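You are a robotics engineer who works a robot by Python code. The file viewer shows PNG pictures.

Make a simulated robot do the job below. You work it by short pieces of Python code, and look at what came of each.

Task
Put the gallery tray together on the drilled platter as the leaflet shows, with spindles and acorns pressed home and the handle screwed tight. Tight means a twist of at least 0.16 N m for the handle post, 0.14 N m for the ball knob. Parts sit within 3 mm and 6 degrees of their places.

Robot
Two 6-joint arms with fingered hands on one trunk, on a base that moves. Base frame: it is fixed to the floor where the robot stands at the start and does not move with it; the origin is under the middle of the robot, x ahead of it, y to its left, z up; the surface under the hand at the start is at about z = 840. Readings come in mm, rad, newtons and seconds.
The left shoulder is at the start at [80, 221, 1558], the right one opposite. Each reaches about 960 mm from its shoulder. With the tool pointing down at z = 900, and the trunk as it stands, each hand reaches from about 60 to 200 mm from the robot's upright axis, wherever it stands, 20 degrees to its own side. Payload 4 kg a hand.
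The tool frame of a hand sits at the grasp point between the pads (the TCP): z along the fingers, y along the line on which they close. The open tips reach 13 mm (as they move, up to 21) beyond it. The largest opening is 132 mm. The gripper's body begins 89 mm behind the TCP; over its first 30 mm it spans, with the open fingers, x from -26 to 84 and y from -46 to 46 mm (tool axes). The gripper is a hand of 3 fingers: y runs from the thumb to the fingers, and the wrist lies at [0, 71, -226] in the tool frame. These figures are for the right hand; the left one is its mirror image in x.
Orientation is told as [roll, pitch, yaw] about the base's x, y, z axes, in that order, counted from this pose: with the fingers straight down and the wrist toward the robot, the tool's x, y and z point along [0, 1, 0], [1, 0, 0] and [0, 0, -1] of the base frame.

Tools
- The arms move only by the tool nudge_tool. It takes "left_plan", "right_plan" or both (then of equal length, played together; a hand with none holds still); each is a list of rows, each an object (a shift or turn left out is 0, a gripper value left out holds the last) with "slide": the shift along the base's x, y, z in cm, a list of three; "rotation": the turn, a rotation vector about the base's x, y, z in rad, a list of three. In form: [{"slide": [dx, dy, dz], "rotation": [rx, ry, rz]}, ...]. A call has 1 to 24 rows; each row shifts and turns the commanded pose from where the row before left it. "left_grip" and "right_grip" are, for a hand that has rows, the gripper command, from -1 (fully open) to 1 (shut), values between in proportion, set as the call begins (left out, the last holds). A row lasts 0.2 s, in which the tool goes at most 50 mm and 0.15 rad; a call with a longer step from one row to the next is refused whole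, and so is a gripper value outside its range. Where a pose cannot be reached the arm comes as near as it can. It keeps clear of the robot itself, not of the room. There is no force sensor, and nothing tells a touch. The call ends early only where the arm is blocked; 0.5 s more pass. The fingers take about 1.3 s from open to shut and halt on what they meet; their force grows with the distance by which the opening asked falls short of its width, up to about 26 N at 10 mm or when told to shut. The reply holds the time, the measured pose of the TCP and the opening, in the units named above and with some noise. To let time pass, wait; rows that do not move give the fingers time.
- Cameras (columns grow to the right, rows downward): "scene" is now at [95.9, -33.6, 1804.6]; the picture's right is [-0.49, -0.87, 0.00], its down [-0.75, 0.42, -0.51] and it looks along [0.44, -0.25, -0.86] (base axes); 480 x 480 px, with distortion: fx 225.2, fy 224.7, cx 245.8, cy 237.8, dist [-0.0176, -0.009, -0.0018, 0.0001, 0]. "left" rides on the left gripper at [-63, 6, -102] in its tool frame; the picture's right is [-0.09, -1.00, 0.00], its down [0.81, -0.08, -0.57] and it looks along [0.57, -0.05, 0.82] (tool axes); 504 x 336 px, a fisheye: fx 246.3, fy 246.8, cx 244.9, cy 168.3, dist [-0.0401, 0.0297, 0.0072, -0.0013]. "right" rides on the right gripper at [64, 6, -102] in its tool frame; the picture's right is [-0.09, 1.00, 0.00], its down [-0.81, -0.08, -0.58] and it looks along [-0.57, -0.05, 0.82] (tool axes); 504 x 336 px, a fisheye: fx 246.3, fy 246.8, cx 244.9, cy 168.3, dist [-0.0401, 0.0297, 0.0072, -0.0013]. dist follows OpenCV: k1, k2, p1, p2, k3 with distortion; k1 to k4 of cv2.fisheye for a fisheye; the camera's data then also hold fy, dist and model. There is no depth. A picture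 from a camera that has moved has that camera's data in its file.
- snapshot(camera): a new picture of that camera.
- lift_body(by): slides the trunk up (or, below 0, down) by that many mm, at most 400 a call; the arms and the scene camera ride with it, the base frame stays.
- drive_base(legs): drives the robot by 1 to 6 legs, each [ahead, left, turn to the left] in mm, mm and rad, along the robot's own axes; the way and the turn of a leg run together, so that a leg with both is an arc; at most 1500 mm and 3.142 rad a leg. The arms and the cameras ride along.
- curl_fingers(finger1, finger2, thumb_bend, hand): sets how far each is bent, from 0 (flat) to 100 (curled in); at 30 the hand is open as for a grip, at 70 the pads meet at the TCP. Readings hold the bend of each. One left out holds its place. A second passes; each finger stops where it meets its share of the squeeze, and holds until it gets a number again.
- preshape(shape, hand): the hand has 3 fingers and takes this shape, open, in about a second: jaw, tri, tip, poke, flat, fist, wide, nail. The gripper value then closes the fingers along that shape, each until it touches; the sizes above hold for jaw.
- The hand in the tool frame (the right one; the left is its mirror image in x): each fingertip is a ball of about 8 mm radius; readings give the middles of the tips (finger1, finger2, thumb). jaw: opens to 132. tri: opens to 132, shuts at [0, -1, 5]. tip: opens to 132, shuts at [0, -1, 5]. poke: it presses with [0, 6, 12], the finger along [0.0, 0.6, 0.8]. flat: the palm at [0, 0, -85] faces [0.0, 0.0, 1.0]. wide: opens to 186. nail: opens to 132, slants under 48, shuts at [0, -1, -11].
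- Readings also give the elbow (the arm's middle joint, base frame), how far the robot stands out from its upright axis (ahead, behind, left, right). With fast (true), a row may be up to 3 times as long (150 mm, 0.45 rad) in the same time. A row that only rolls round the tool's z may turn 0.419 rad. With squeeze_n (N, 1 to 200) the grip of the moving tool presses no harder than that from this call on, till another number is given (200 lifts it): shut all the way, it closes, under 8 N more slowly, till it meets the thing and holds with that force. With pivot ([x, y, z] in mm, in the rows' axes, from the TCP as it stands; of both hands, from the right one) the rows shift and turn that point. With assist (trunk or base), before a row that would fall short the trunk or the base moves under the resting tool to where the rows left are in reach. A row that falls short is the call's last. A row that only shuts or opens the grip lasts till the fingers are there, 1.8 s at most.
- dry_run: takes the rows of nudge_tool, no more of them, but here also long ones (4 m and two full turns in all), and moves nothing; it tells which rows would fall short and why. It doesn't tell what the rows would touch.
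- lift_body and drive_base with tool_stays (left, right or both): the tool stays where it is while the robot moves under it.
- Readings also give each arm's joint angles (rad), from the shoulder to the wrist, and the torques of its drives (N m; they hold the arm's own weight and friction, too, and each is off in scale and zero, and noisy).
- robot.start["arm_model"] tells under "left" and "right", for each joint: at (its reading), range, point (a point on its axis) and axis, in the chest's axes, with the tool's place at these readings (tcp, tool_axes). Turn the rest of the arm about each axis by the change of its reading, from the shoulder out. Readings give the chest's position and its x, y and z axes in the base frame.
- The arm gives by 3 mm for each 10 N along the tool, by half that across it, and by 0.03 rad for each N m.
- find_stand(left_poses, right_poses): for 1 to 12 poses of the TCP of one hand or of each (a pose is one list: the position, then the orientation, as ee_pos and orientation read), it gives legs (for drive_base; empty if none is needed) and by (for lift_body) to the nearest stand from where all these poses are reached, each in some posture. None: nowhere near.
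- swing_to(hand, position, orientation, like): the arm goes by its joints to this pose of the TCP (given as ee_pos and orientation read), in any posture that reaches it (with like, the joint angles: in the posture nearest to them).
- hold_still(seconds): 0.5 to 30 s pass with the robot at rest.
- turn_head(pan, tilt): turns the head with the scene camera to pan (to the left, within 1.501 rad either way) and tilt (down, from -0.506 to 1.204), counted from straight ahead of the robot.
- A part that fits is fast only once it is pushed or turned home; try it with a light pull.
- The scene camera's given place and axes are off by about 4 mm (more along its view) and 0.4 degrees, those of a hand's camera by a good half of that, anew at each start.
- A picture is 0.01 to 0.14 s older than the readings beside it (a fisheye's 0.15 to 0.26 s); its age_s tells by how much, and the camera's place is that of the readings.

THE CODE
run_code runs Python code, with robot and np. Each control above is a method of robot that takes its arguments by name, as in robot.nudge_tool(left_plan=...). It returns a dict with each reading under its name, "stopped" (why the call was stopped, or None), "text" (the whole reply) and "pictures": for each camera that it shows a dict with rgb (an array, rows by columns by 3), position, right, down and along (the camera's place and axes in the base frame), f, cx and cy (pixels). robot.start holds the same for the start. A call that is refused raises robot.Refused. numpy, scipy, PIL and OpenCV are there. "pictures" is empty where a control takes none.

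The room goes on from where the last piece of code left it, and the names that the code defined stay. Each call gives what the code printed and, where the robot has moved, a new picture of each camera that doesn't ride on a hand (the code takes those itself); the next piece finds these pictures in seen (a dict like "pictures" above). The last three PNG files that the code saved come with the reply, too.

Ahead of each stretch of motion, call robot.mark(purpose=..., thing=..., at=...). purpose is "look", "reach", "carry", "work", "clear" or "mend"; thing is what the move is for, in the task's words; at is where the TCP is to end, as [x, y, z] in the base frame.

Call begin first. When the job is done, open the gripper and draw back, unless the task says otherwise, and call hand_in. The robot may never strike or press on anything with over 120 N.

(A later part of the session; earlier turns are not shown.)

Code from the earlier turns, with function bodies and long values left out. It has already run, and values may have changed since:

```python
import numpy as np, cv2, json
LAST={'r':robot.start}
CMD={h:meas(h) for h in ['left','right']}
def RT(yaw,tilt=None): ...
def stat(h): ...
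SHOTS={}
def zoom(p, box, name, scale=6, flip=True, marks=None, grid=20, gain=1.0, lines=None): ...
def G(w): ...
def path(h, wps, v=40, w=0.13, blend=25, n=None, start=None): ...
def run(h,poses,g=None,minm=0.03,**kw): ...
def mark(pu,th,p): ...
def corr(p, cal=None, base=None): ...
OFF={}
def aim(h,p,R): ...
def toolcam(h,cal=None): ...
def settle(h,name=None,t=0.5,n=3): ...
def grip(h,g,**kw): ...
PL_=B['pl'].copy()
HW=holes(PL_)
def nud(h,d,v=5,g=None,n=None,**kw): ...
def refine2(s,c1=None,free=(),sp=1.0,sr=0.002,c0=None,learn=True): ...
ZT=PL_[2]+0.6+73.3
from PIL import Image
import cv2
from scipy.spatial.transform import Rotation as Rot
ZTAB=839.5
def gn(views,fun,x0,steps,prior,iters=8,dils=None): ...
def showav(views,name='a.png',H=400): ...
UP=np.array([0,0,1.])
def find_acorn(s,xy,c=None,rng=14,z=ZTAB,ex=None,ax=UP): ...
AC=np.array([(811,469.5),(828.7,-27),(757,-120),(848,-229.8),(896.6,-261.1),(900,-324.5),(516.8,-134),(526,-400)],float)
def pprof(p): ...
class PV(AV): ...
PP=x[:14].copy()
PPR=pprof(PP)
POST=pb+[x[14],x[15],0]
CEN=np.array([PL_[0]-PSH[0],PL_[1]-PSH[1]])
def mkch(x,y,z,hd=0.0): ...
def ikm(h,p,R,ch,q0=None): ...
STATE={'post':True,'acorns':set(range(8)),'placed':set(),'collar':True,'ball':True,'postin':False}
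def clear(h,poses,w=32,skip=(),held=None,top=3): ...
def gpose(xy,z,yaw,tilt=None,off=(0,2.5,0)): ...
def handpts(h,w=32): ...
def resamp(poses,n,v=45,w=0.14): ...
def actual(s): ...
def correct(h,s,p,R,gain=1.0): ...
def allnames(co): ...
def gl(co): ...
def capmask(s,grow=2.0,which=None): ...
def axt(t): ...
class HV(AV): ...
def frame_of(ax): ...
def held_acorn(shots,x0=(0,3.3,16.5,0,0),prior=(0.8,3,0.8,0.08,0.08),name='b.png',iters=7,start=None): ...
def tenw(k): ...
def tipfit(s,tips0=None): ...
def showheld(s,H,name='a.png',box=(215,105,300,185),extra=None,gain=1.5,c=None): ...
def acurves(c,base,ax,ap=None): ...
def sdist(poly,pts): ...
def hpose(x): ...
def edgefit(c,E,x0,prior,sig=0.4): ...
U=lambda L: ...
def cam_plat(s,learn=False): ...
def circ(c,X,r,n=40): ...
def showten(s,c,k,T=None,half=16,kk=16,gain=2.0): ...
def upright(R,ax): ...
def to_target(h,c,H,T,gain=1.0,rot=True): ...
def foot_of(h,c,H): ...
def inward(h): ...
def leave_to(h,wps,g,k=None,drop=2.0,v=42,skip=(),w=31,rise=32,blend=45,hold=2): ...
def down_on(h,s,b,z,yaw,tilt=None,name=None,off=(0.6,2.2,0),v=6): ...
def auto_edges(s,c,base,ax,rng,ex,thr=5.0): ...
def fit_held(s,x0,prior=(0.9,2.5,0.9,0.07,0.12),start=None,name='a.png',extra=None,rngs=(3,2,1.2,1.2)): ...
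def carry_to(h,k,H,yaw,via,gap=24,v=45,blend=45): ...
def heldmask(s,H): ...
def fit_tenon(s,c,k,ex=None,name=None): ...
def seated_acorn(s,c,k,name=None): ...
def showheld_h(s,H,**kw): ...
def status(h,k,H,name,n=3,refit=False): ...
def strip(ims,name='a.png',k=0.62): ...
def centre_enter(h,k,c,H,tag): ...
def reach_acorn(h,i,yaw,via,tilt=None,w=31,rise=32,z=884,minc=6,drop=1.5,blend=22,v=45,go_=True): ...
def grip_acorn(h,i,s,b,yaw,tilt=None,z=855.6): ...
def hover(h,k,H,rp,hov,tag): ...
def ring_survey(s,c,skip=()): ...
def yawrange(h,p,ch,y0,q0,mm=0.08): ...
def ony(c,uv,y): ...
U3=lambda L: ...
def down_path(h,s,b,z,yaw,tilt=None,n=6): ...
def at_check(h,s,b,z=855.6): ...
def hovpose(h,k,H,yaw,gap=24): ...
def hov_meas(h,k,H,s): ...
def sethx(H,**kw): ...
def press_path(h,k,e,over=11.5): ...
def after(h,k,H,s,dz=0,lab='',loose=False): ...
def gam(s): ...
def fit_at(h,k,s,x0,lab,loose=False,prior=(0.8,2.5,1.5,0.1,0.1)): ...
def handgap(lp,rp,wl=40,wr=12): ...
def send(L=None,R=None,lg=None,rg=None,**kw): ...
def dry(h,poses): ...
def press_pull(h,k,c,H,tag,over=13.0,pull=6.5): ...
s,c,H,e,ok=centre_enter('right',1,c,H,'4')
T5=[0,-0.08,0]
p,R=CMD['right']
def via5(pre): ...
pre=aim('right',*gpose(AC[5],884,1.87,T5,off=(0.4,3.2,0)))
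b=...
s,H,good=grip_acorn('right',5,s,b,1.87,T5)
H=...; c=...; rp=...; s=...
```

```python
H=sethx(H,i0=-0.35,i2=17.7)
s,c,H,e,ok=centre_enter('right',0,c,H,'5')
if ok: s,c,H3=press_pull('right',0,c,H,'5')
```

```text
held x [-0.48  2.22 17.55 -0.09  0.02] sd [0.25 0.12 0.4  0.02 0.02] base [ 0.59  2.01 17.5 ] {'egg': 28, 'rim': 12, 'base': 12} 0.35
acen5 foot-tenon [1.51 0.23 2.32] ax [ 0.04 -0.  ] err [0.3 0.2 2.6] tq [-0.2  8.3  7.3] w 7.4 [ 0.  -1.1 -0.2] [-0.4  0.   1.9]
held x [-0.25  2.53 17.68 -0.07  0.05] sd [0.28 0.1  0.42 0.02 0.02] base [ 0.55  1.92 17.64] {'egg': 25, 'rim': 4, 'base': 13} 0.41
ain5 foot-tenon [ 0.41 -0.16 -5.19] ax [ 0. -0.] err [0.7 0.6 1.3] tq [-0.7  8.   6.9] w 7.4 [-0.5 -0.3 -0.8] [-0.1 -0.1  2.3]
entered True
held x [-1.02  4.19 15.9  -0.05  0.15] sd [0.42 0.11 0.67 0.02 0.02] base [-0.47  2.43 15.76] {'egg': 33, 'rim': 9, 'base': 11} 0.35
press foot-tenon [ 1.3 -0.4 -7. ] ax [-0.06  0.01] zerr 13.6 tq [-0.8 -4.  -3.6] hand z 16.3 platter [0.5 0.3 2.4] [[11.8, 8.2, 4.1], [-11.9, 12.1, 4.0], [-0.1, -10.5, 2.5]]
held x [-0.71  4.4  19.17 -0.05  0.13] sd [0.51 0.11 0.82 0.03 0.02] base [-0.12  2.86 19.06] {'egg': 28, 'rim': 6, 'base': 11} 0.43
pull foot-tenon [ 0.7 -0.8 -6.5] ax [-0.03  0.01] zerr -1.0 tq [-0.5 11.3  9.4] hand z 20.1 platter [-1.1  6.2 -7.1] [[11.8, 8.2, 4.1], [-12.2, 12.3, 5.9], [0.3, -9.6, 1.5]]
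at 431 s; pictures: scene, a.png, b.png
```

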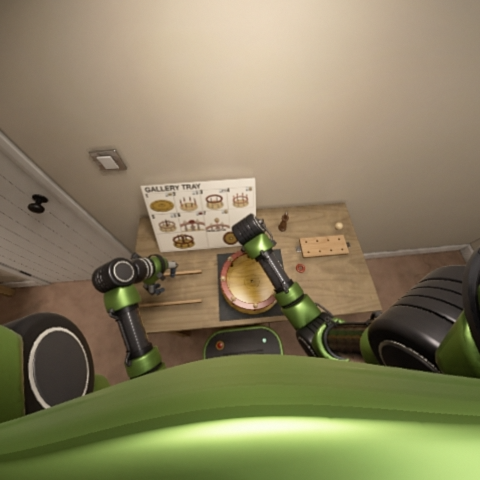

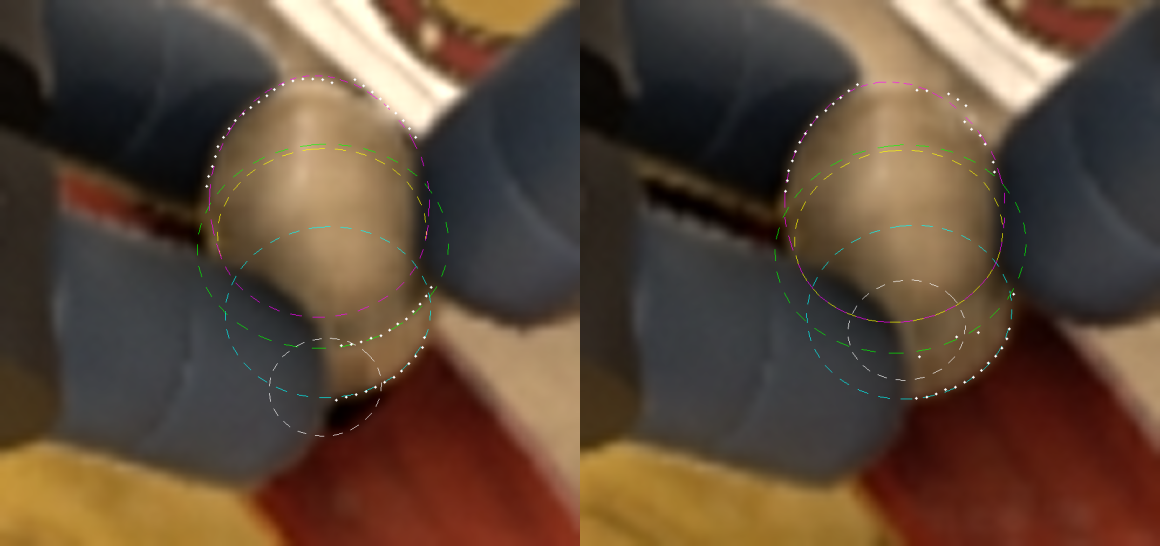

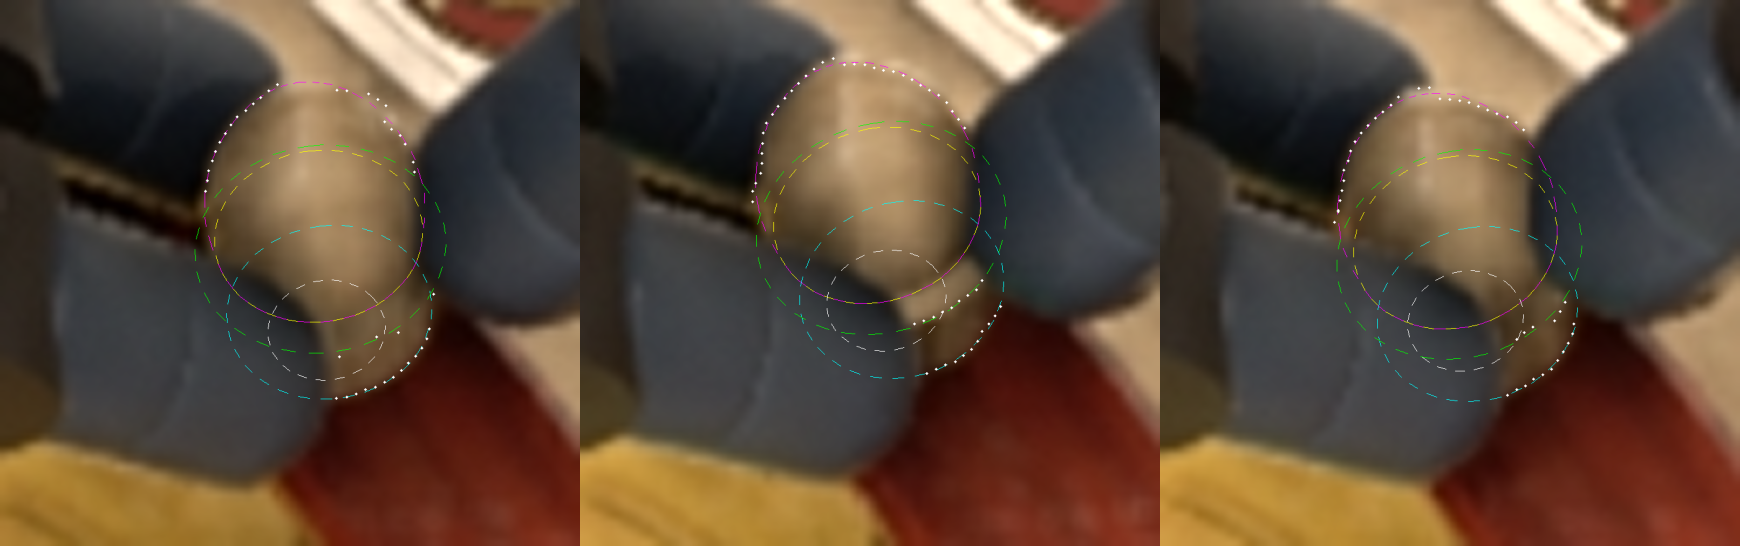

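```python
STATE['placed'].add(0)
def fit_post(s,b0,c=None,name=None):
    c=c or corr(s); im=s['rgb'].astype(int); ex=(im.sum(2)<12)|(im[...,2]>im[...,0]-6)
    ex=cv2.dilate(cv2.morphologyEx(ex.astype(np.uint8),cv2.MORPH_OPEN,np.ones((3,3),np.uint8)),np.ones((3,3),np.uint8))>0
    v=PV(s,c,b0,UP,PPR,SS=2,sig=0.6,ex=ex)
    x,sd=gn([v],lambda x:[(b0+x,UP,PPR)],[0,0,0],[0.3]*3,[3,3,0.7],iters=5,dils=[3,3,2,2,1]); return b0+x,v
vs=[]
for n_ in ('apre2','apre3','ahov3'):
    b_,v=fit_post(SHOTS[n_],POST); print(n_,np.round(b_,1)); vs.append(v)
showav(vs,'a.png',H=300)
b_,vv,sc_=find_acorn(SHOTS['ahov5'],AC[1],rng=5); print(b_,sc_,AC[1])
T1=[0.04,-0.05,0]; p,R=CMD['right']
for y in (2.82,2.88,2.94):
    print(y,clear('right',[gpose(AC[1],z_,y,T1,off=(0.4,3.2,0)) for z_ in (855,865,875,885,900,915,930,950,970,990)],w=30,skip=('A1',),top=2))
def via1(pre): return [(np.array([735,0,985]),RT(2.75,T1)),(pre[0]+[-22,0,75],pre[1]),(pre[0]+[-2,0,25],pre[1])]
pre=aim('right',*gpose(AC[1],884,2.88,T1,off=(0.4,3.2,0)))
rp=leave_to('right',via1(pre)+[pre],G(30),rise=30,blend=20,v=30,drop=3)
print(len(rp),clear('right',rp[4:],w=30,top=4),dry('right',rp))
```

```text
apre2 [ 829.4 -115.   839.3]
apre3 [ 830.  -115.1  837.7]
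ahov3 [ 830.3 -113.7  838.2]
[831.09 -26.71 839.5 ] 0.94039994 [829.7 -27.1]
2.82 [('leaflet', 4.6, 0), ('post', 13.1, 0)]
2.88 [('leaflet', 7.4, 0), ('post', 8.5, 0)]
2.94 [('post', 4.0, 0), ('leaflet', 10.3, 0)]
13 [('leaflet', 9.2, 8), ('A1', 10.5, 8), ('t0', 16.4, 0), ('post', 17.3, 8)] True
at 431 s; pictures: scene, a.png
```

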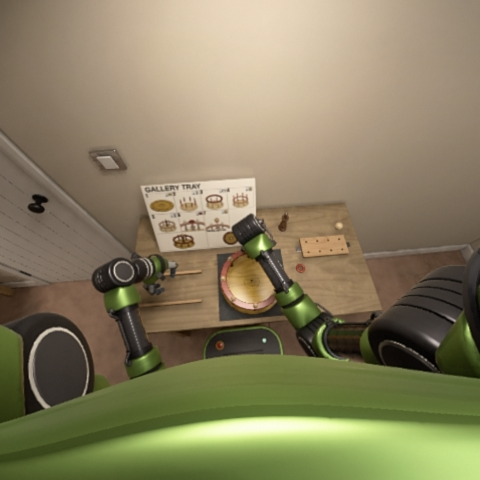

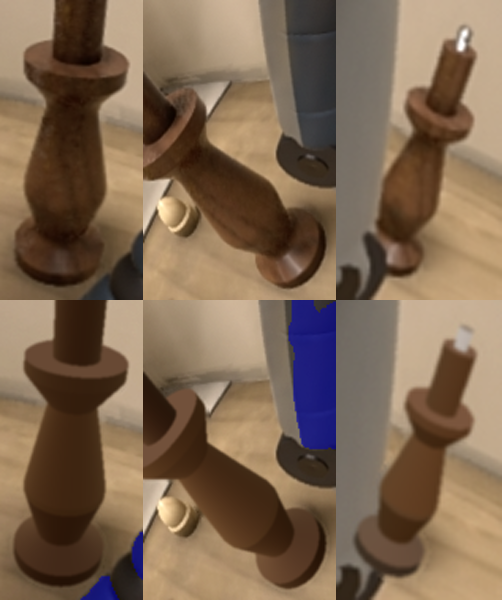

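```python
AC[1]=(830.2,-27.0)
s,b=reach_acorn('right',1,2.855,via1,tilt=T1,w=30,rise=30,drop=3,v=30,blend=20,minc=6)
if s is not None:
    c=corr(s); pa,Ra=actual(s); print(clear('right',[(pa,Ra)],w=30,skip=('A1',),top=2))
```

```text
13 0.431 [('leaflet', 7.9, 8), ('A1', 10.5, 8), ('t0', 16.5, 0), ('post', 18.1, 8)] [-0.  -0.   5.9] [ 2.  -2.3 22.9]
right t 434.4 pos [831.9  -27.99 886.5 ] err [-2.62 -1.08  1.51] [-1. -6.  2.] w 31.5 q [-0.19  0.17  0.    1.43 -0.36 -0.94 -2.51] chest 1502.1
acorn at [830.8 -26.7 839.5] 0.82
[('leaflet', 9.8, 0), ('post', 20.8, 0)]
at 434 s; pictures: scene, a.png
```

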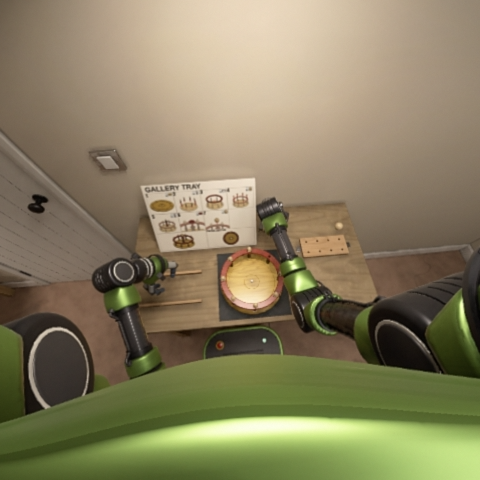

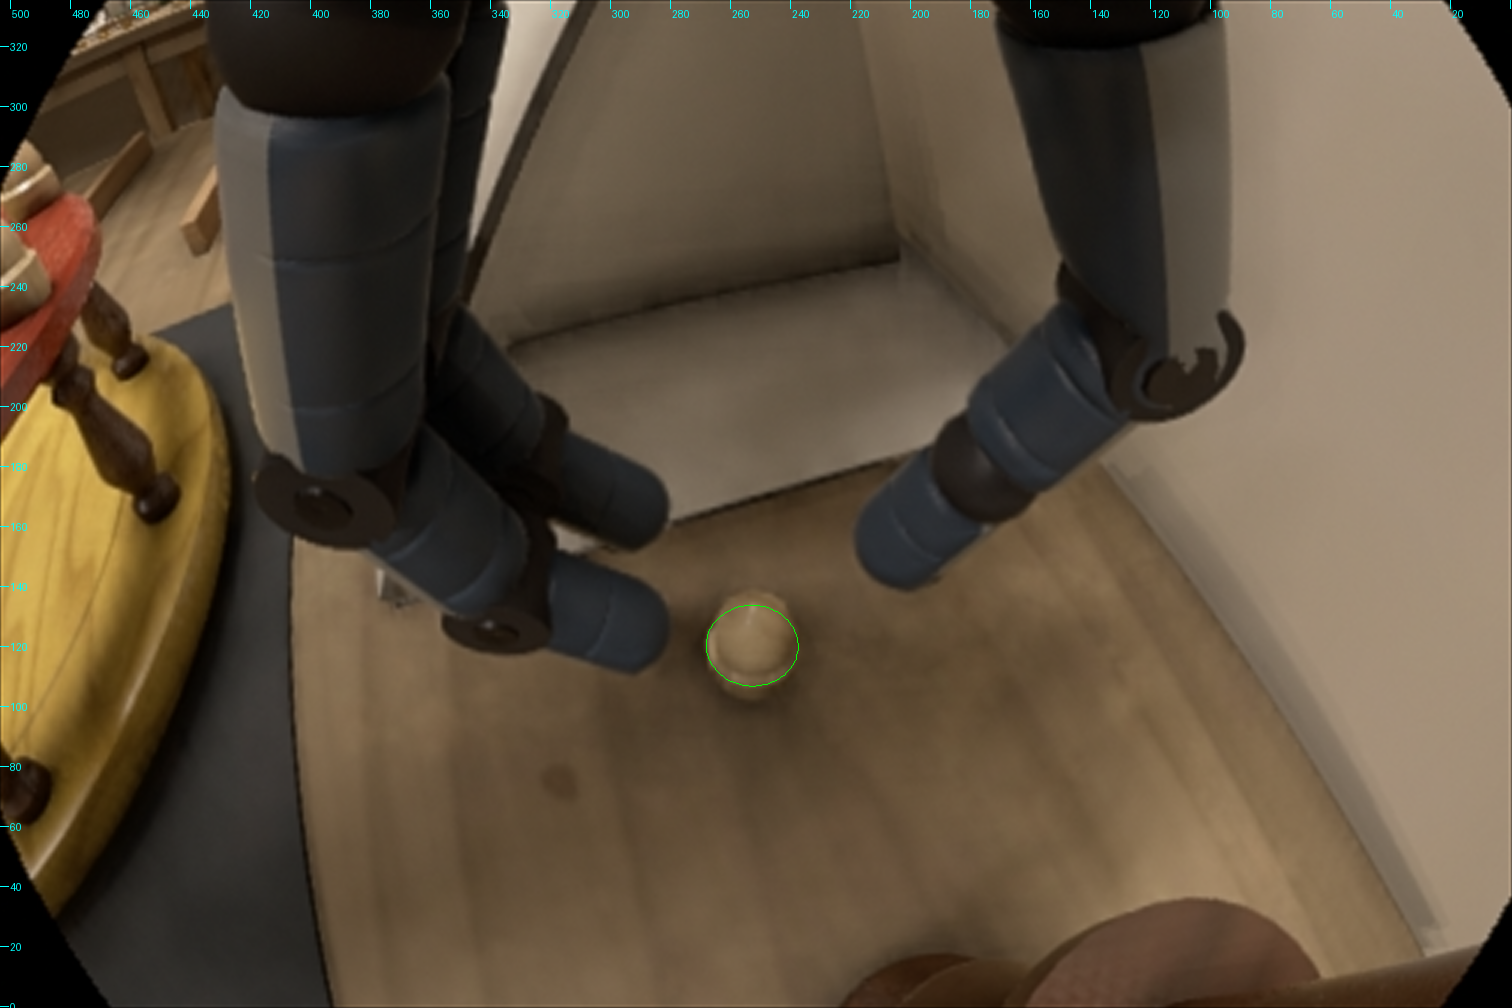

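```python
s,H,good=grip_acorn('right',1,s,b,2.855,T1); Image.open('a.png').save('c.png')
if good:
    pr,Rr=CMD['right']; hR=hovpose('right',7,H,2.55)
    rp=path('right',[(pr+[-2,-1,45],Rr),(pr+[-30,-3,100],Rr),(np.array([735,-30,985]),RT(2.7,T1)),hR],v=30,blend=25)
    c2=clear('right',rp,w=12,held=[[0,3.6,8,9.4]],top=4); print(len(rp),c2)
    if c2[0][1]>5 and dry('right',rp):
        mark('carry','acorn',hR[0]); run('right',rp)
        s=settle('right','ahov1',n=4); stat('right'); c,H,dx,iR=hov_meas('right',7,H,s); strip(iR)
        zoom(s,(0,0,504,336),'b.png',scale=3)
```

```text
acorn [829.7 -26.4 839.5] 0.78 in tool at h12 [2.48 4.75 4.7 ] z 856.5 856.2
nudged [-1.6 -1.2  0. ]
w 10.9 [[12.1, 10.5, 5.3], [-12.2, 10.9, 5.3], [0.1, -13.5, 3.1]]
held x [ 0.68  2.36 15.89 -0.06 -0.01] sd [0.38 0.16 0.65 0.02 0.04] base [ 1.39  2.5  15.87] {'egg': 27, 'rim': 14, 'base': 9} 0.22
good True
11 [('leaflet', 7.5, 0), ('post', 8.9, 0), ('t7', 20.6, 10), ('ring', 28.6, 10)]
right t 442.9 pos [662.94 -28.2  973.9 ] err [ 0.13 -1.6   1.89] [-0. -7.  9.] w 11.0 q [-0.36 -0.2   0.    2.1  -0.55 -1.42 -2.2 ] chest 1500.7
right (array([-1.15, -1.83, -1.1 ]), array([-2.5,  0.8, -1.8]), 61238)
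held x [ 0.43  2.21 16.45 -0.06  0.07] sd [0.35 0.09 0.56 0.02 0.02] base [ 1.11  1.38 16.4 ] {'egg': 32, 'rim': 9, 'base': 17} 0.32
tenon 7 [-0.24  0.24] off nominal [0.1 0.2]
at 443 s; pictures: scene, c.png, a.png, b.png
```

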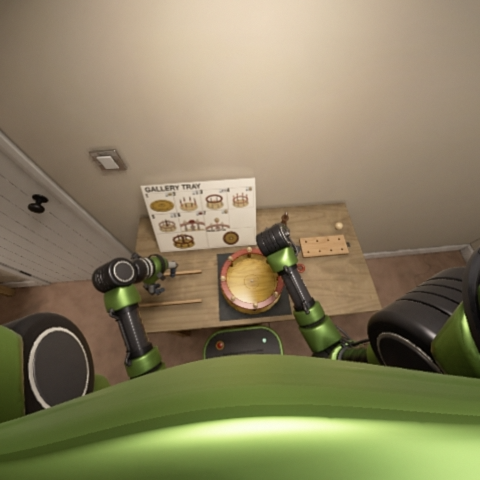

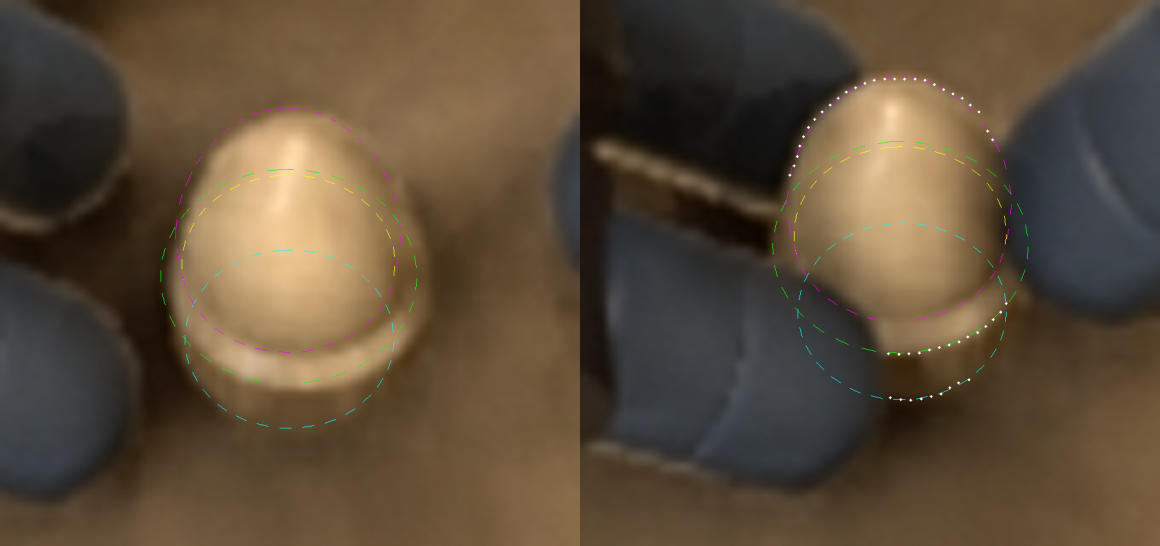

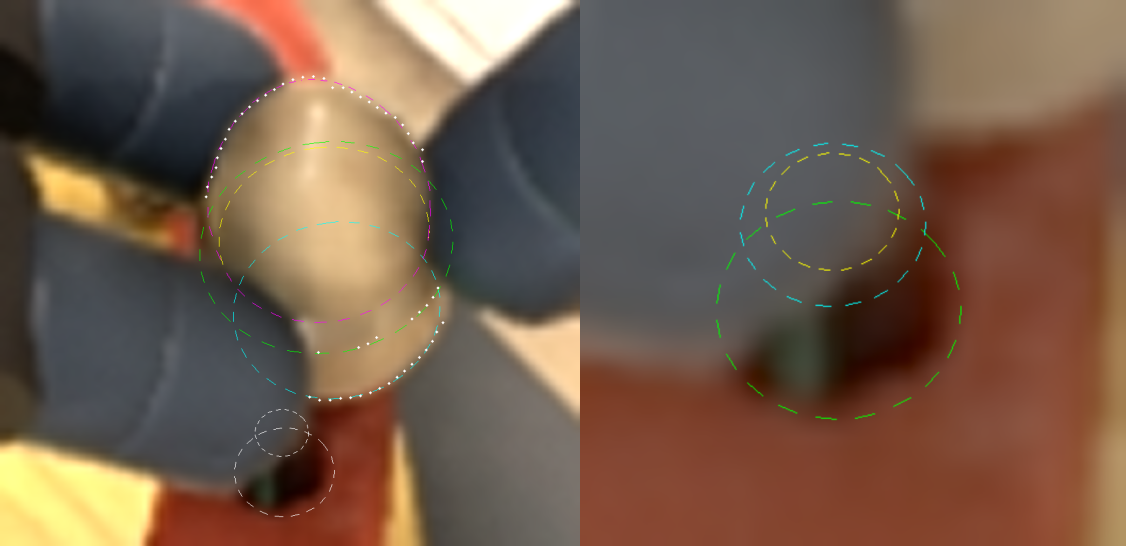

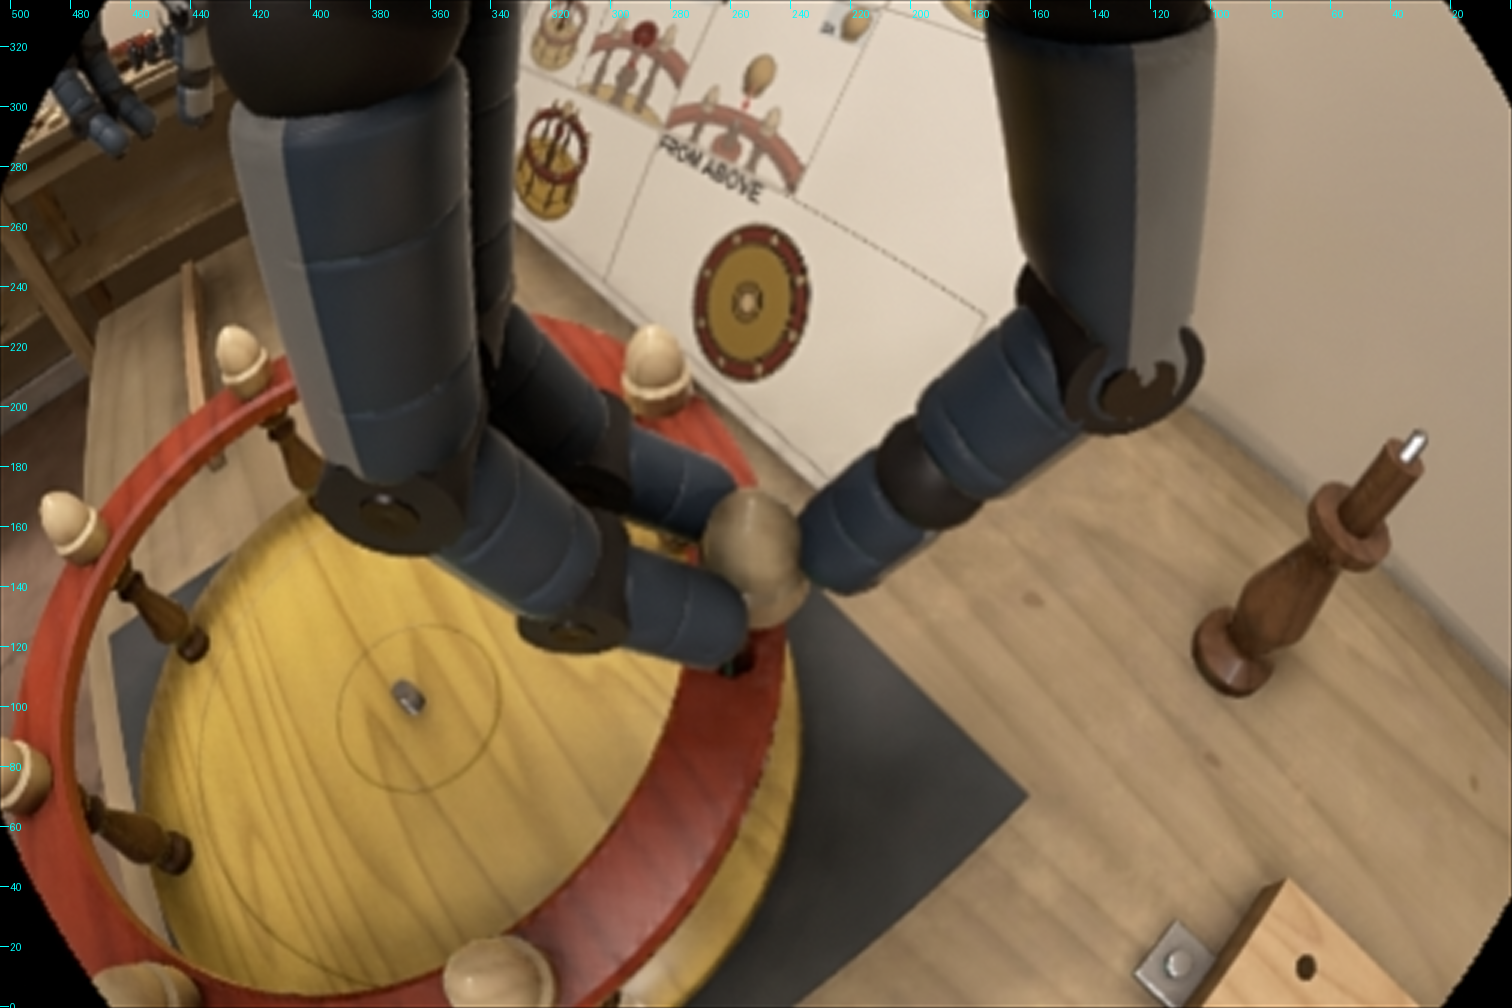

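```python
s,c,H,e,ok=centre_enter('right',7,c,H,'1')
if ok: s,c,H3=press_pull('right',7,c,H,'1')
```

```text
held x [ 0.55  2.08 16.05 -0.07  0.03] sd [0.28 0.1  0.46 0.02 0.02] base [ 1.41  1.7  16.02] {'egg': 32, 'rim': 9, 'base': 16} 0.36
acen1 foot-tenon [-1.36 -0.28  3.74] ax [ 0.05 -0.01] err [-0.4 -1.7  1.7] tq [-1.2  4.9  7.6] w 11.0 [-0.4 -2.9 -0.6] [-3.   0.6 -1.3]
held x [ 0.75  2.22 15.63 -0.07  0.07] sd [0.27 0.09 0.45 0.01 0.02] base [ 1.56  1.37 15.57] {'egg': 30, 'rim': 12, 'base': 17} 0.28
ain1 foot-tenon [ 0.46 -0.17 -6.07] ax [0.01 0.01] err [ 0.2 -1.   1. ] tq [-1.1  4.6  6.5] w 10.9 [ 0.1 -2.4 -0.3] [-2.6  0.  -1.9]
entered True
held x [ 1.    2.76 11.71 -0.09  0.12] sd [0.35 0.09 0.57 0.02 0.02] base [ 2.12  1.28 11.57] {'egg': 34, 'rim': 12, 'base': 16} 0.27
press foot-tenon [-0.2  0.6 -6.2] ax [0.   0.03] zerr 12.4 tq [-0.2 -4.2 -3.3] hand z 13.3 platter [-2.1  0.5 -1.5] [[12.0, 10.6, 3.0], [-11.7, 8.8, 3.7], [0.0, -13.2, 2.9]]
held x [ 0.93  2.77 15.63 -0.07  0.13] sd [0.37 0.09 0.63 0.02 0.02] base [ 1.76  1.15 15.49] {'egg': 30, 'rim': 13, 'base': 17} 0.29
pull foot-tenon [-0.4 -0.7 -4.8] ax [-0.01  0.02] zerr 0.4 tq [-1.   6.4  8.5] hand z 18.5 platter [-0.9  6.9 -8.5] [[11.3, 10.3, 5.4], [-12.1, 9.6, 3.8], [0.0, -12.2, 3.2]]
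at 451 s; pictures: scene, a.png, b.png
```

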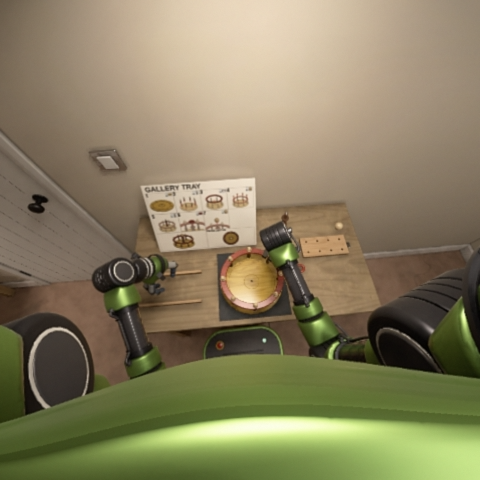

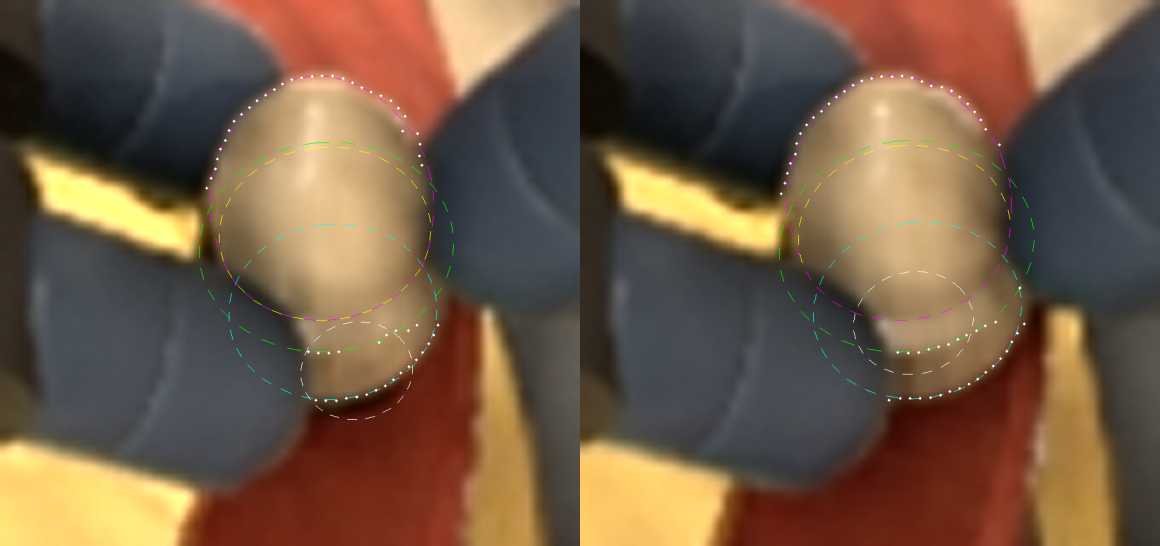

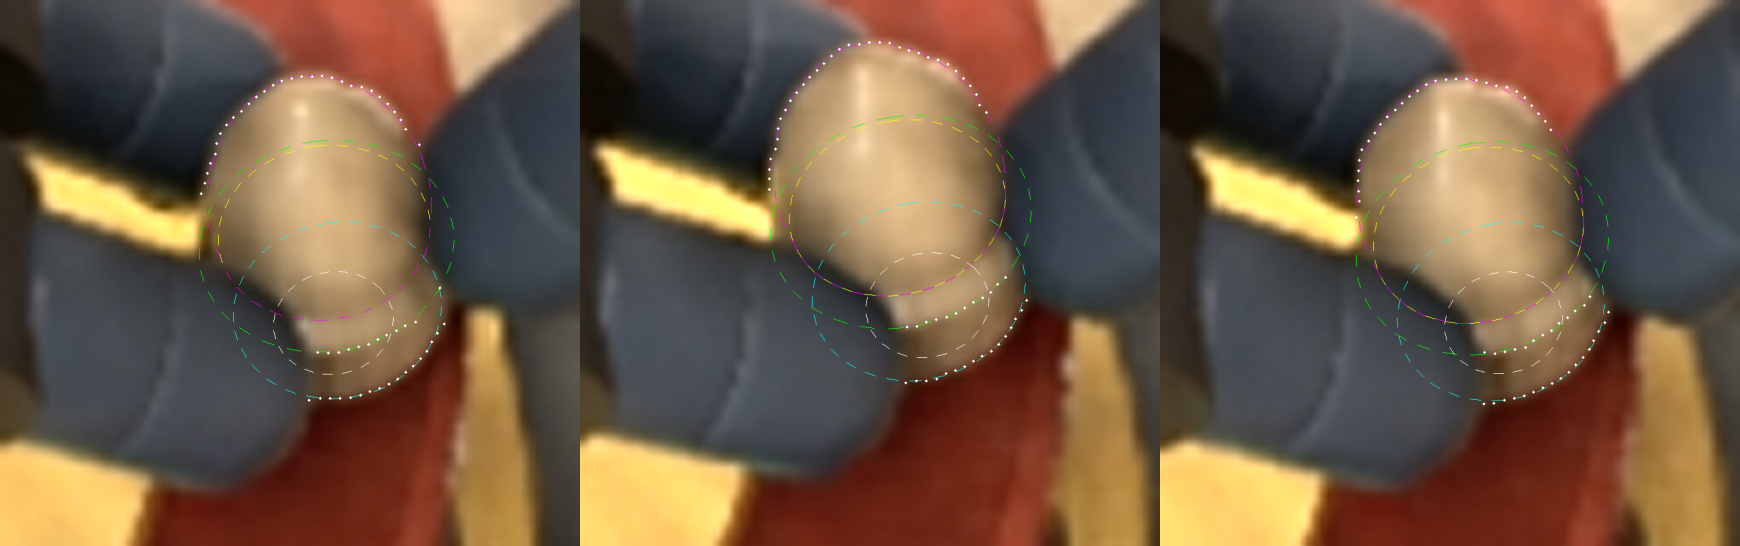

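```python
STATE['placed'].add(7)
qr=np.array(LAST['r']['right_joint angles'])
def sweep(ch,z,y0,y1,tilt=0.0,cen=None):
    cen=CEN if cen is None else cen
    qq=qr.copy(); ms=[]; qs=[]
    for y in np.arange(y0,y1,-0.15):
        R=RT(y)@Rot.from_rotvec([tilt,0,0]).as_matrix()
        m,qq=ikm('right',[cen[0],cen[1],z],R,ch,qq); ms.append(m); qs.append(qq)
    return np.array(ms),np.array(qs)
for X,Y,Z in [(85,113,1585),(72,113,1585),(60,113,1585),(50,113,1585),(60,113,1560)]:
    ms,qs=sweep(mkch(X,Y,Z),907,3.25,-2.6)
    print(X,Y,Z,'min',round(ms.min(),2),'at yaw',round(3.25-0.15*ms.argmin(),2),'ends',np.round(ms[[0,-1]],2),'elbow min',round(qs[:,3].min(),2),'q6 min',round(qs[:,5].min(),2),'max step',np.round(np.abs(np.diff(qs,axis=0)).max(0),2))
# centre stud from stored views
obs=[]
SPR=np.array([(0,0.01),(0,3.0),(4,3.0),(8,3.0),(10,3.0),(11,2.3),(11,0.01)])
vs=[];cs=[]
for n_ in ('ahov6','ahov7','ahov1','ahov0','ringdone_r','apre6'):
    s_=SHOTS[n_]; c_=refine2(s_,learn=False); vs.append(PV(s_,c_,np.array([PL_[0],PL_[1],PL_[2]]),UP,SPR,SS=4,sig=0.6,pad=8))
def f_st(x):
    pr=SPR.copy(); pr[2:,0]*=x[2]/11; pr[1:-1,1]*=x[3]/3; return [(np.array([PL_[0]+x[0],PL_[1]+x[1],PL_[2]]),UP,pr)]*len(vs)
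x,sd=gn(vs,f_st,[0,0,11,3],[0.15,0.15,0.2,0.1],[2,2,4,0.7],iters=7,dils=[3,3,2,2,2,1,1]); print('stud',np.round(x,2),np.round(sd,2)); showav(vs,'a.png',H=260)
STUD=np.array([PL_[0]+x[0],PL_[1]+x[1],PL_[2]]); STUDH=x[2]
```

```text
85 113 1585 min 0.04 at yaw 0.4 ends [0.28 0.4 ] elbow min 0.79 q6 min -1.97 max step [0.03 0.03 0.   0.05 0.13 0.09 0.23]
72 113 1585 min 0.08 at yaw 0.4 ends [0.27 0.42] elbow min 0.69 q6 min -1.93 max step [0.02 0.03 0.   0.05 0.14 0.09 0.23]
60 113 1585 min 0.13 at yaw 0.4 ends [0.25 0.43] elbow min 0.58 q6 min -1.88 max step [0.02 0.04 0.   0.06 0.14 0.09 0.23]
50 113 1585 min 0.19 at yaw 0.1 ends [0.24 0.45] elbow min 0.45 q6 min -1.82 max step [0.02 0.04 0.   0.06 0.14 0.09 0.23]
60 113 1560 min 0.0 at yaw 0.4 ends [0.23 0.4 ] elbow min 0.77 q6 min -2.01 max step [0.02 0.03 0.   0.05 0.13 0.09 0.22]
stud [ 0.1   0.1  11.69  4.03] [0.06 0.05 0.13 0.05]
at 451 s; pictures: a.png
```

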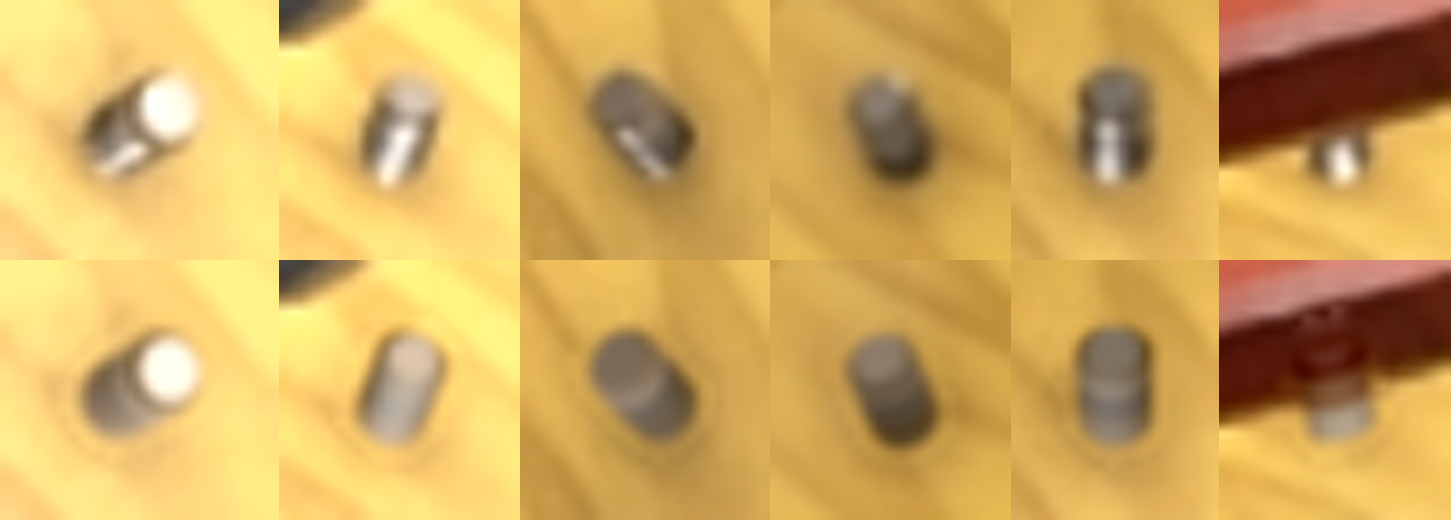

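```python
POST=np.array([829.8,-114.9,ZTAB])
p,R=CMD['right']; ZG=887.0; YP=2.45
pre=aim('right',*gpose(POST,ZG,YP,None,off=(0.2,1.8,0)))
rp=leave_to('right',[(np.array([700,-45,992]),RT(2.5)),(pre[0]+[-12,4,112],pre[1]),(pre[0]+[0,0,85],pre[1]),pre],G(52),rise=30,blend=12,v=26,drop=3)
def postclear(poses,w,base):
    S=handpts('right',w); best=1e9
    for p_,R_ in poses:
        Q=p_+S[:,:3]@R_.T; rr=np.hypot(Q[:,0]-base[0],Q[:,1]-base[1]); zz=Q[:,2]-base[2]
        pr=np.concatenate([np.linspace(PPR[i],PPR[i+1],8) for i in range(len(PPR)-1)])
        d=np.hypot(rr[:,None]-pr[None,:,1],zz[:,None]-pr[None,:,0]).min(1)-S[:,3]; best=min(best,d.min())
    return round(best,1)
fine=resamp(rp,120)[0]
print(len(rp),clear('right',rp[4:],w=52,skip=('post',),top=3),postclear(fine[:-8],52,POST),postclear(fine[-1:],52,POST),dry('right',rp),OFF['right'])
```

```text
17 [('t7', 19.0, 0), ('ring', 44.0, 0), ('t0', 52.0, 0)] 10.0 7.5 True (array([-0.25,  0.69, -0.16]), array([-0.  , -0.01,  0.  ]))
at 451 s; pictures: scene
```

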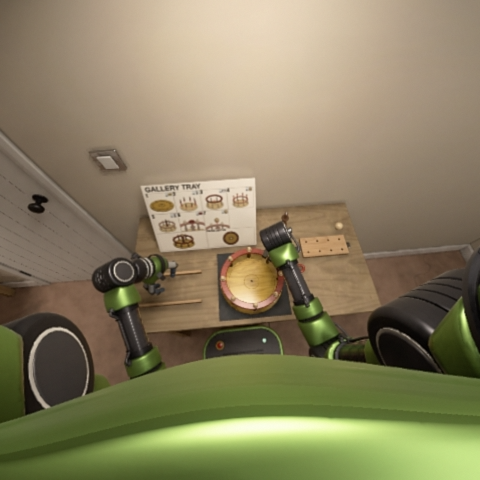

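```python
pre=aim('right',*gpose(POST,ZG+10,YP,None,off=(0.2,1.8,0)))
rp=leave_to('right',[(np.array([700,-45,992]),RT(2.5)),(pre[0]+[-12,4,102],pre[1]),(pre[0]+[0,0,75],pre[1]),pre],G(54),rise=30,blend=12,v=26,drop=3)
mark('clear','acorn',rp[3][0]); mark('reach','handle post',pre[0])
run('right',rp,g=G(54),squeeze_n=200)
s=settle('right','ppre'); stat('right')
b,v=fit_post(s,POST); print(b); showav([v],'b.png',H=450)
pa,Ra=actual(s); print('in tool',Ra.T@(b+[0,0,53]-pa))
zoom(s,(0,0,504,336),'a.png',scale=3,gain=1.4)
```

```text
right t 456.2 pos [ 832.36 -115.86  898.6 ] err [0.8  0.72 1.44] [-1. -9.  6.] w 54.0 q [-0.07  0.21  0.    1.42 -0.51 -1.14 -2.27] chest 1500.2
[ 829.18 -115.61  839.33]
in tool [1.64 2.64 6.1 ]
at 456 s; pictures: scene, b.png, a.png
```

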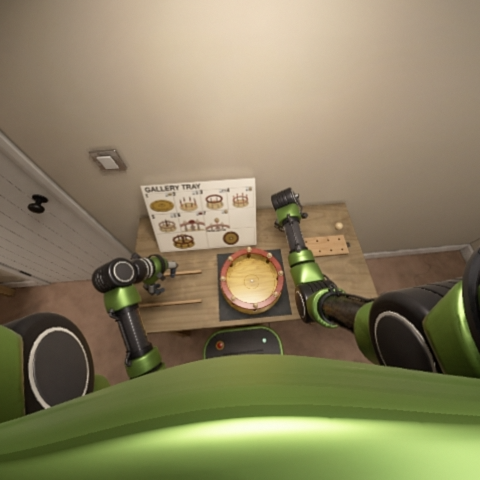

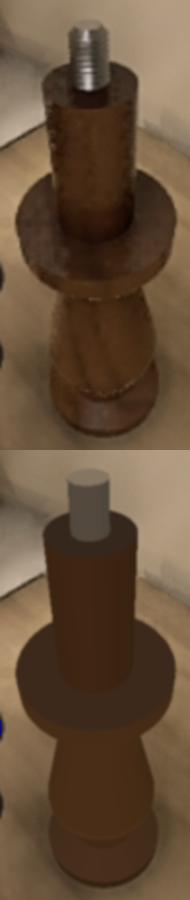

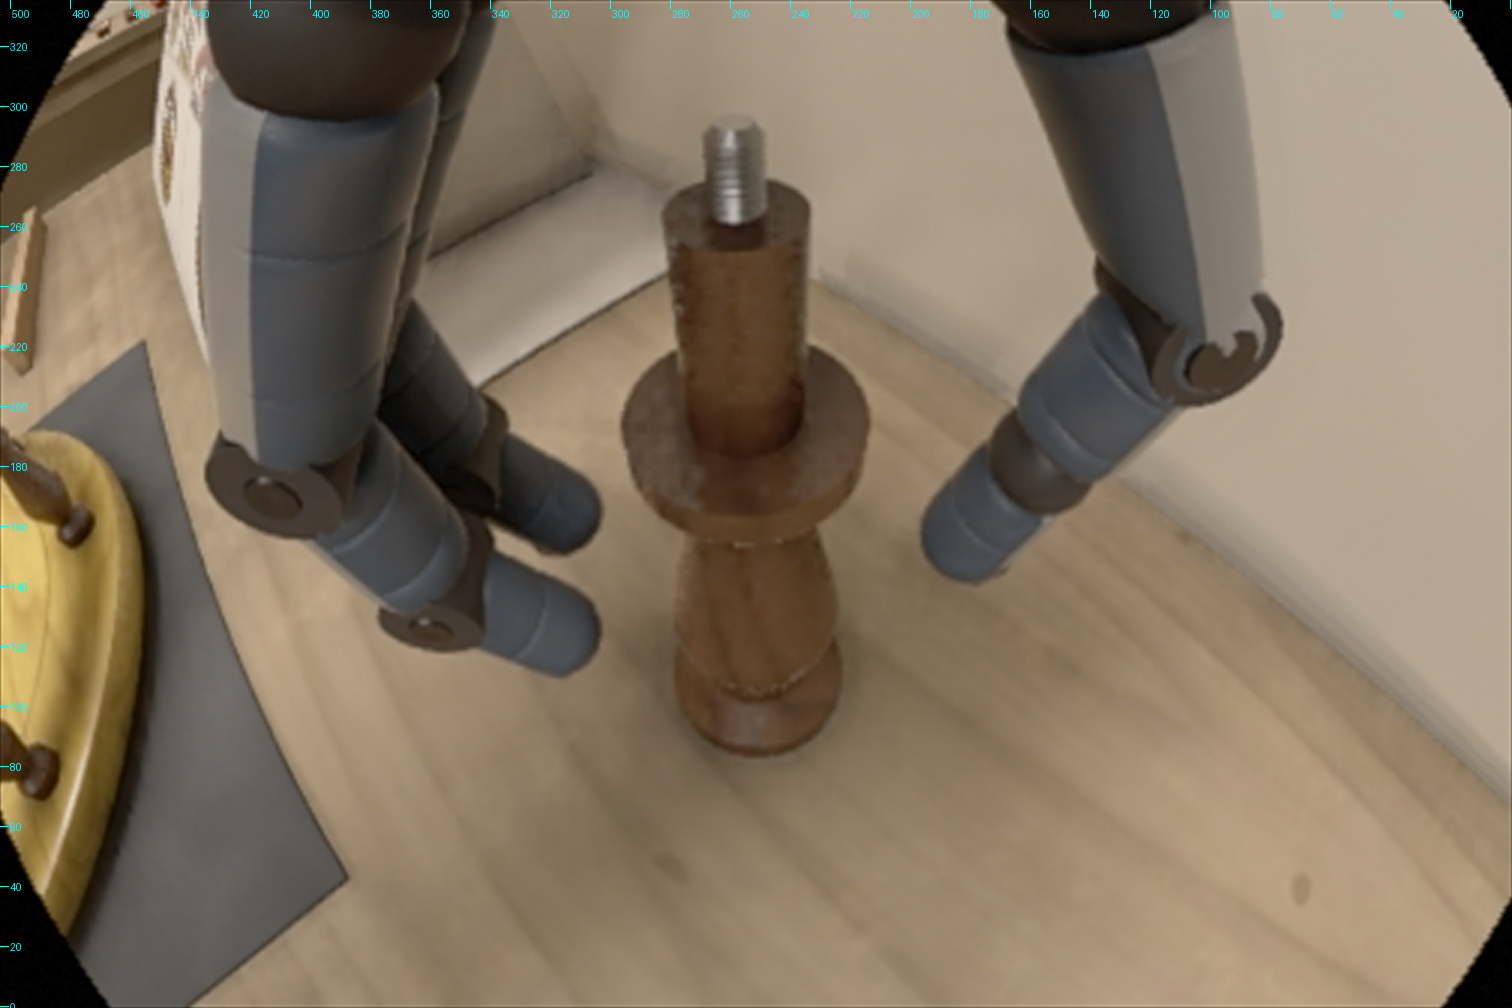

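```python
def postex(s):
    im=cv2.GaussianBlur(s.get('rgbf',s['rgb']).astype(np.float32),(0,0),0.6); ex=(im.sum(2)<14)|(im[...,2]>im[...,0]+3)
    return cv2.dilate(cv2.morphologyEx(ex.astype(np.uint8),cv2.MORPH_OPEN,np.ones((3,3),np.uint8)),np.ones((3,3),np.uint8))>0
names=['ppre','apre2','ahov1','hov5']
views=[PV(SHOTS[n],corr(SHOTS[n]),POST,UP,PPR,SS=2,sig=0.6,ex=postex(SHOTS[n])) for n in names]
def fun(x):
    pr=pprof(x[:14]); return [(POST+[x[14]+x[16+3*i],x[15]+x[17+3*i],x[18+3*i]],UP,pr) for i in range(4)]
x,sd=gn(views,fun,list(PP)+[0]*14,[0.25]*28,[1]*14+[2,2]+[0.8]*12,iters=5,dils=[3,2,2,1,1])
print(np.round(x,1)); showav(views,'b.png',H=450)
PP=x[:14].copy(); PPR=pprof(PP); b=POST+[x[14]+x[16],x[15]+x[17],x[18]]
tg=correct('right',s,*gpose(b,b[2]+47.5,YP,None,off=(0.3,1.8,0)))
mark('reach','handle post',tg[0]); run('right',path('right',[tg],v=4))
s=settle('right','pat'); b,v=fit_post(s,b); pa,Ra=actual(s); print('in tool',Ra.T@(b+[0,0,43]-pa),'z',pa[2]-b[2])
```

```text
[ 18.6   6.7   9.4  13.7  15.   36.5   7.8  72.3  15.7  82.6  88.2   7.2 118.2 128.   -0.1  -0.3  -0.5  -0.4  -0.   -0.4   0.1  -0.1   0.6  -0.
   0.5   0.2   0.3  -0.2]
in tool [-0.11  1.77  4.95] z 47.957758240407884
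at 458 s; pictures: scene, b.png
```

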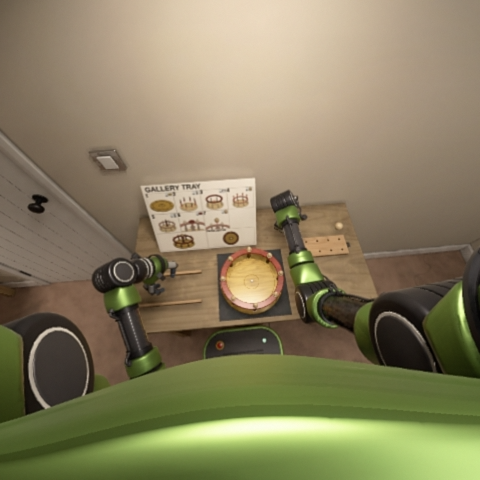

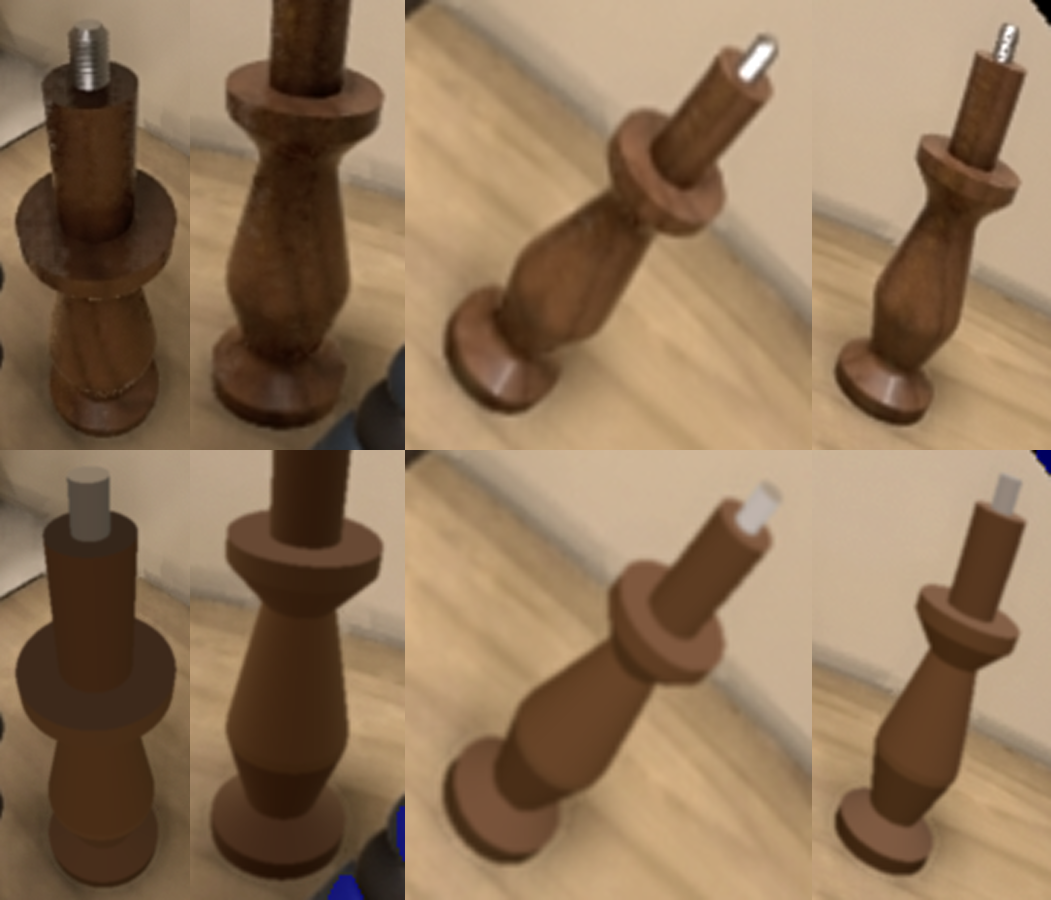

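```python
def hpost(x,hg=43.0):
    ax=axt(x[3:5]); return np.array([x[0],x[1],x[2]-hg])-ax*hg,ax
def held_post(s,x0,prior=(1.5,2.5,2,0.06,0.08),name=None,iters=6,dils=None):
    tc=toolcam('right'); b_,a_=hpost(np.array(x0,float))
    v=PV(s,tc,b_,a_,PPR,SS=2,sig=0.6,ex=postex(s),pad=12)
    x,sd=gn([v],lambda x:[hpost(x)+(PPR,)],x0,[0.25,0.25,0.25,0.004,0.004],prior,iters=iters,dils=dils or [5,4,3,2,2,1][-iters:])
    b_,a_=hpost(x); print('post in hand',np.round(x[:3],2),np.round(x[3:],3),'base',np.round(b_,2),'rms',round(float(v.rms),1))
    if name: showav([v],name,H=450)
    return dict(base=b_,ax=a_,x=x,v=v)
grip('right',1,squeeze_n=7.5)
s=settle('right','pgrip'); print(s['w'],np.round(s['tips'],1).tolist())
HP=held_post(s,(0,2.2,48,0,0.01),name='b.png')
zoom(s,(120,60,390,336),'a.png',scale=4,gain=1.4)
```

```text
20.2 [[11.7, 18.1, 5.2], [-12.0, 19.0, 5.2], [0.1, -17.6, 3.5]]
post in hand [-0.3   2.95 48.07] [0.   0.01] base [-0.36  2.43 48.07] rms 9.3
at 461 s; pictures: scene, b.png, a.png
```

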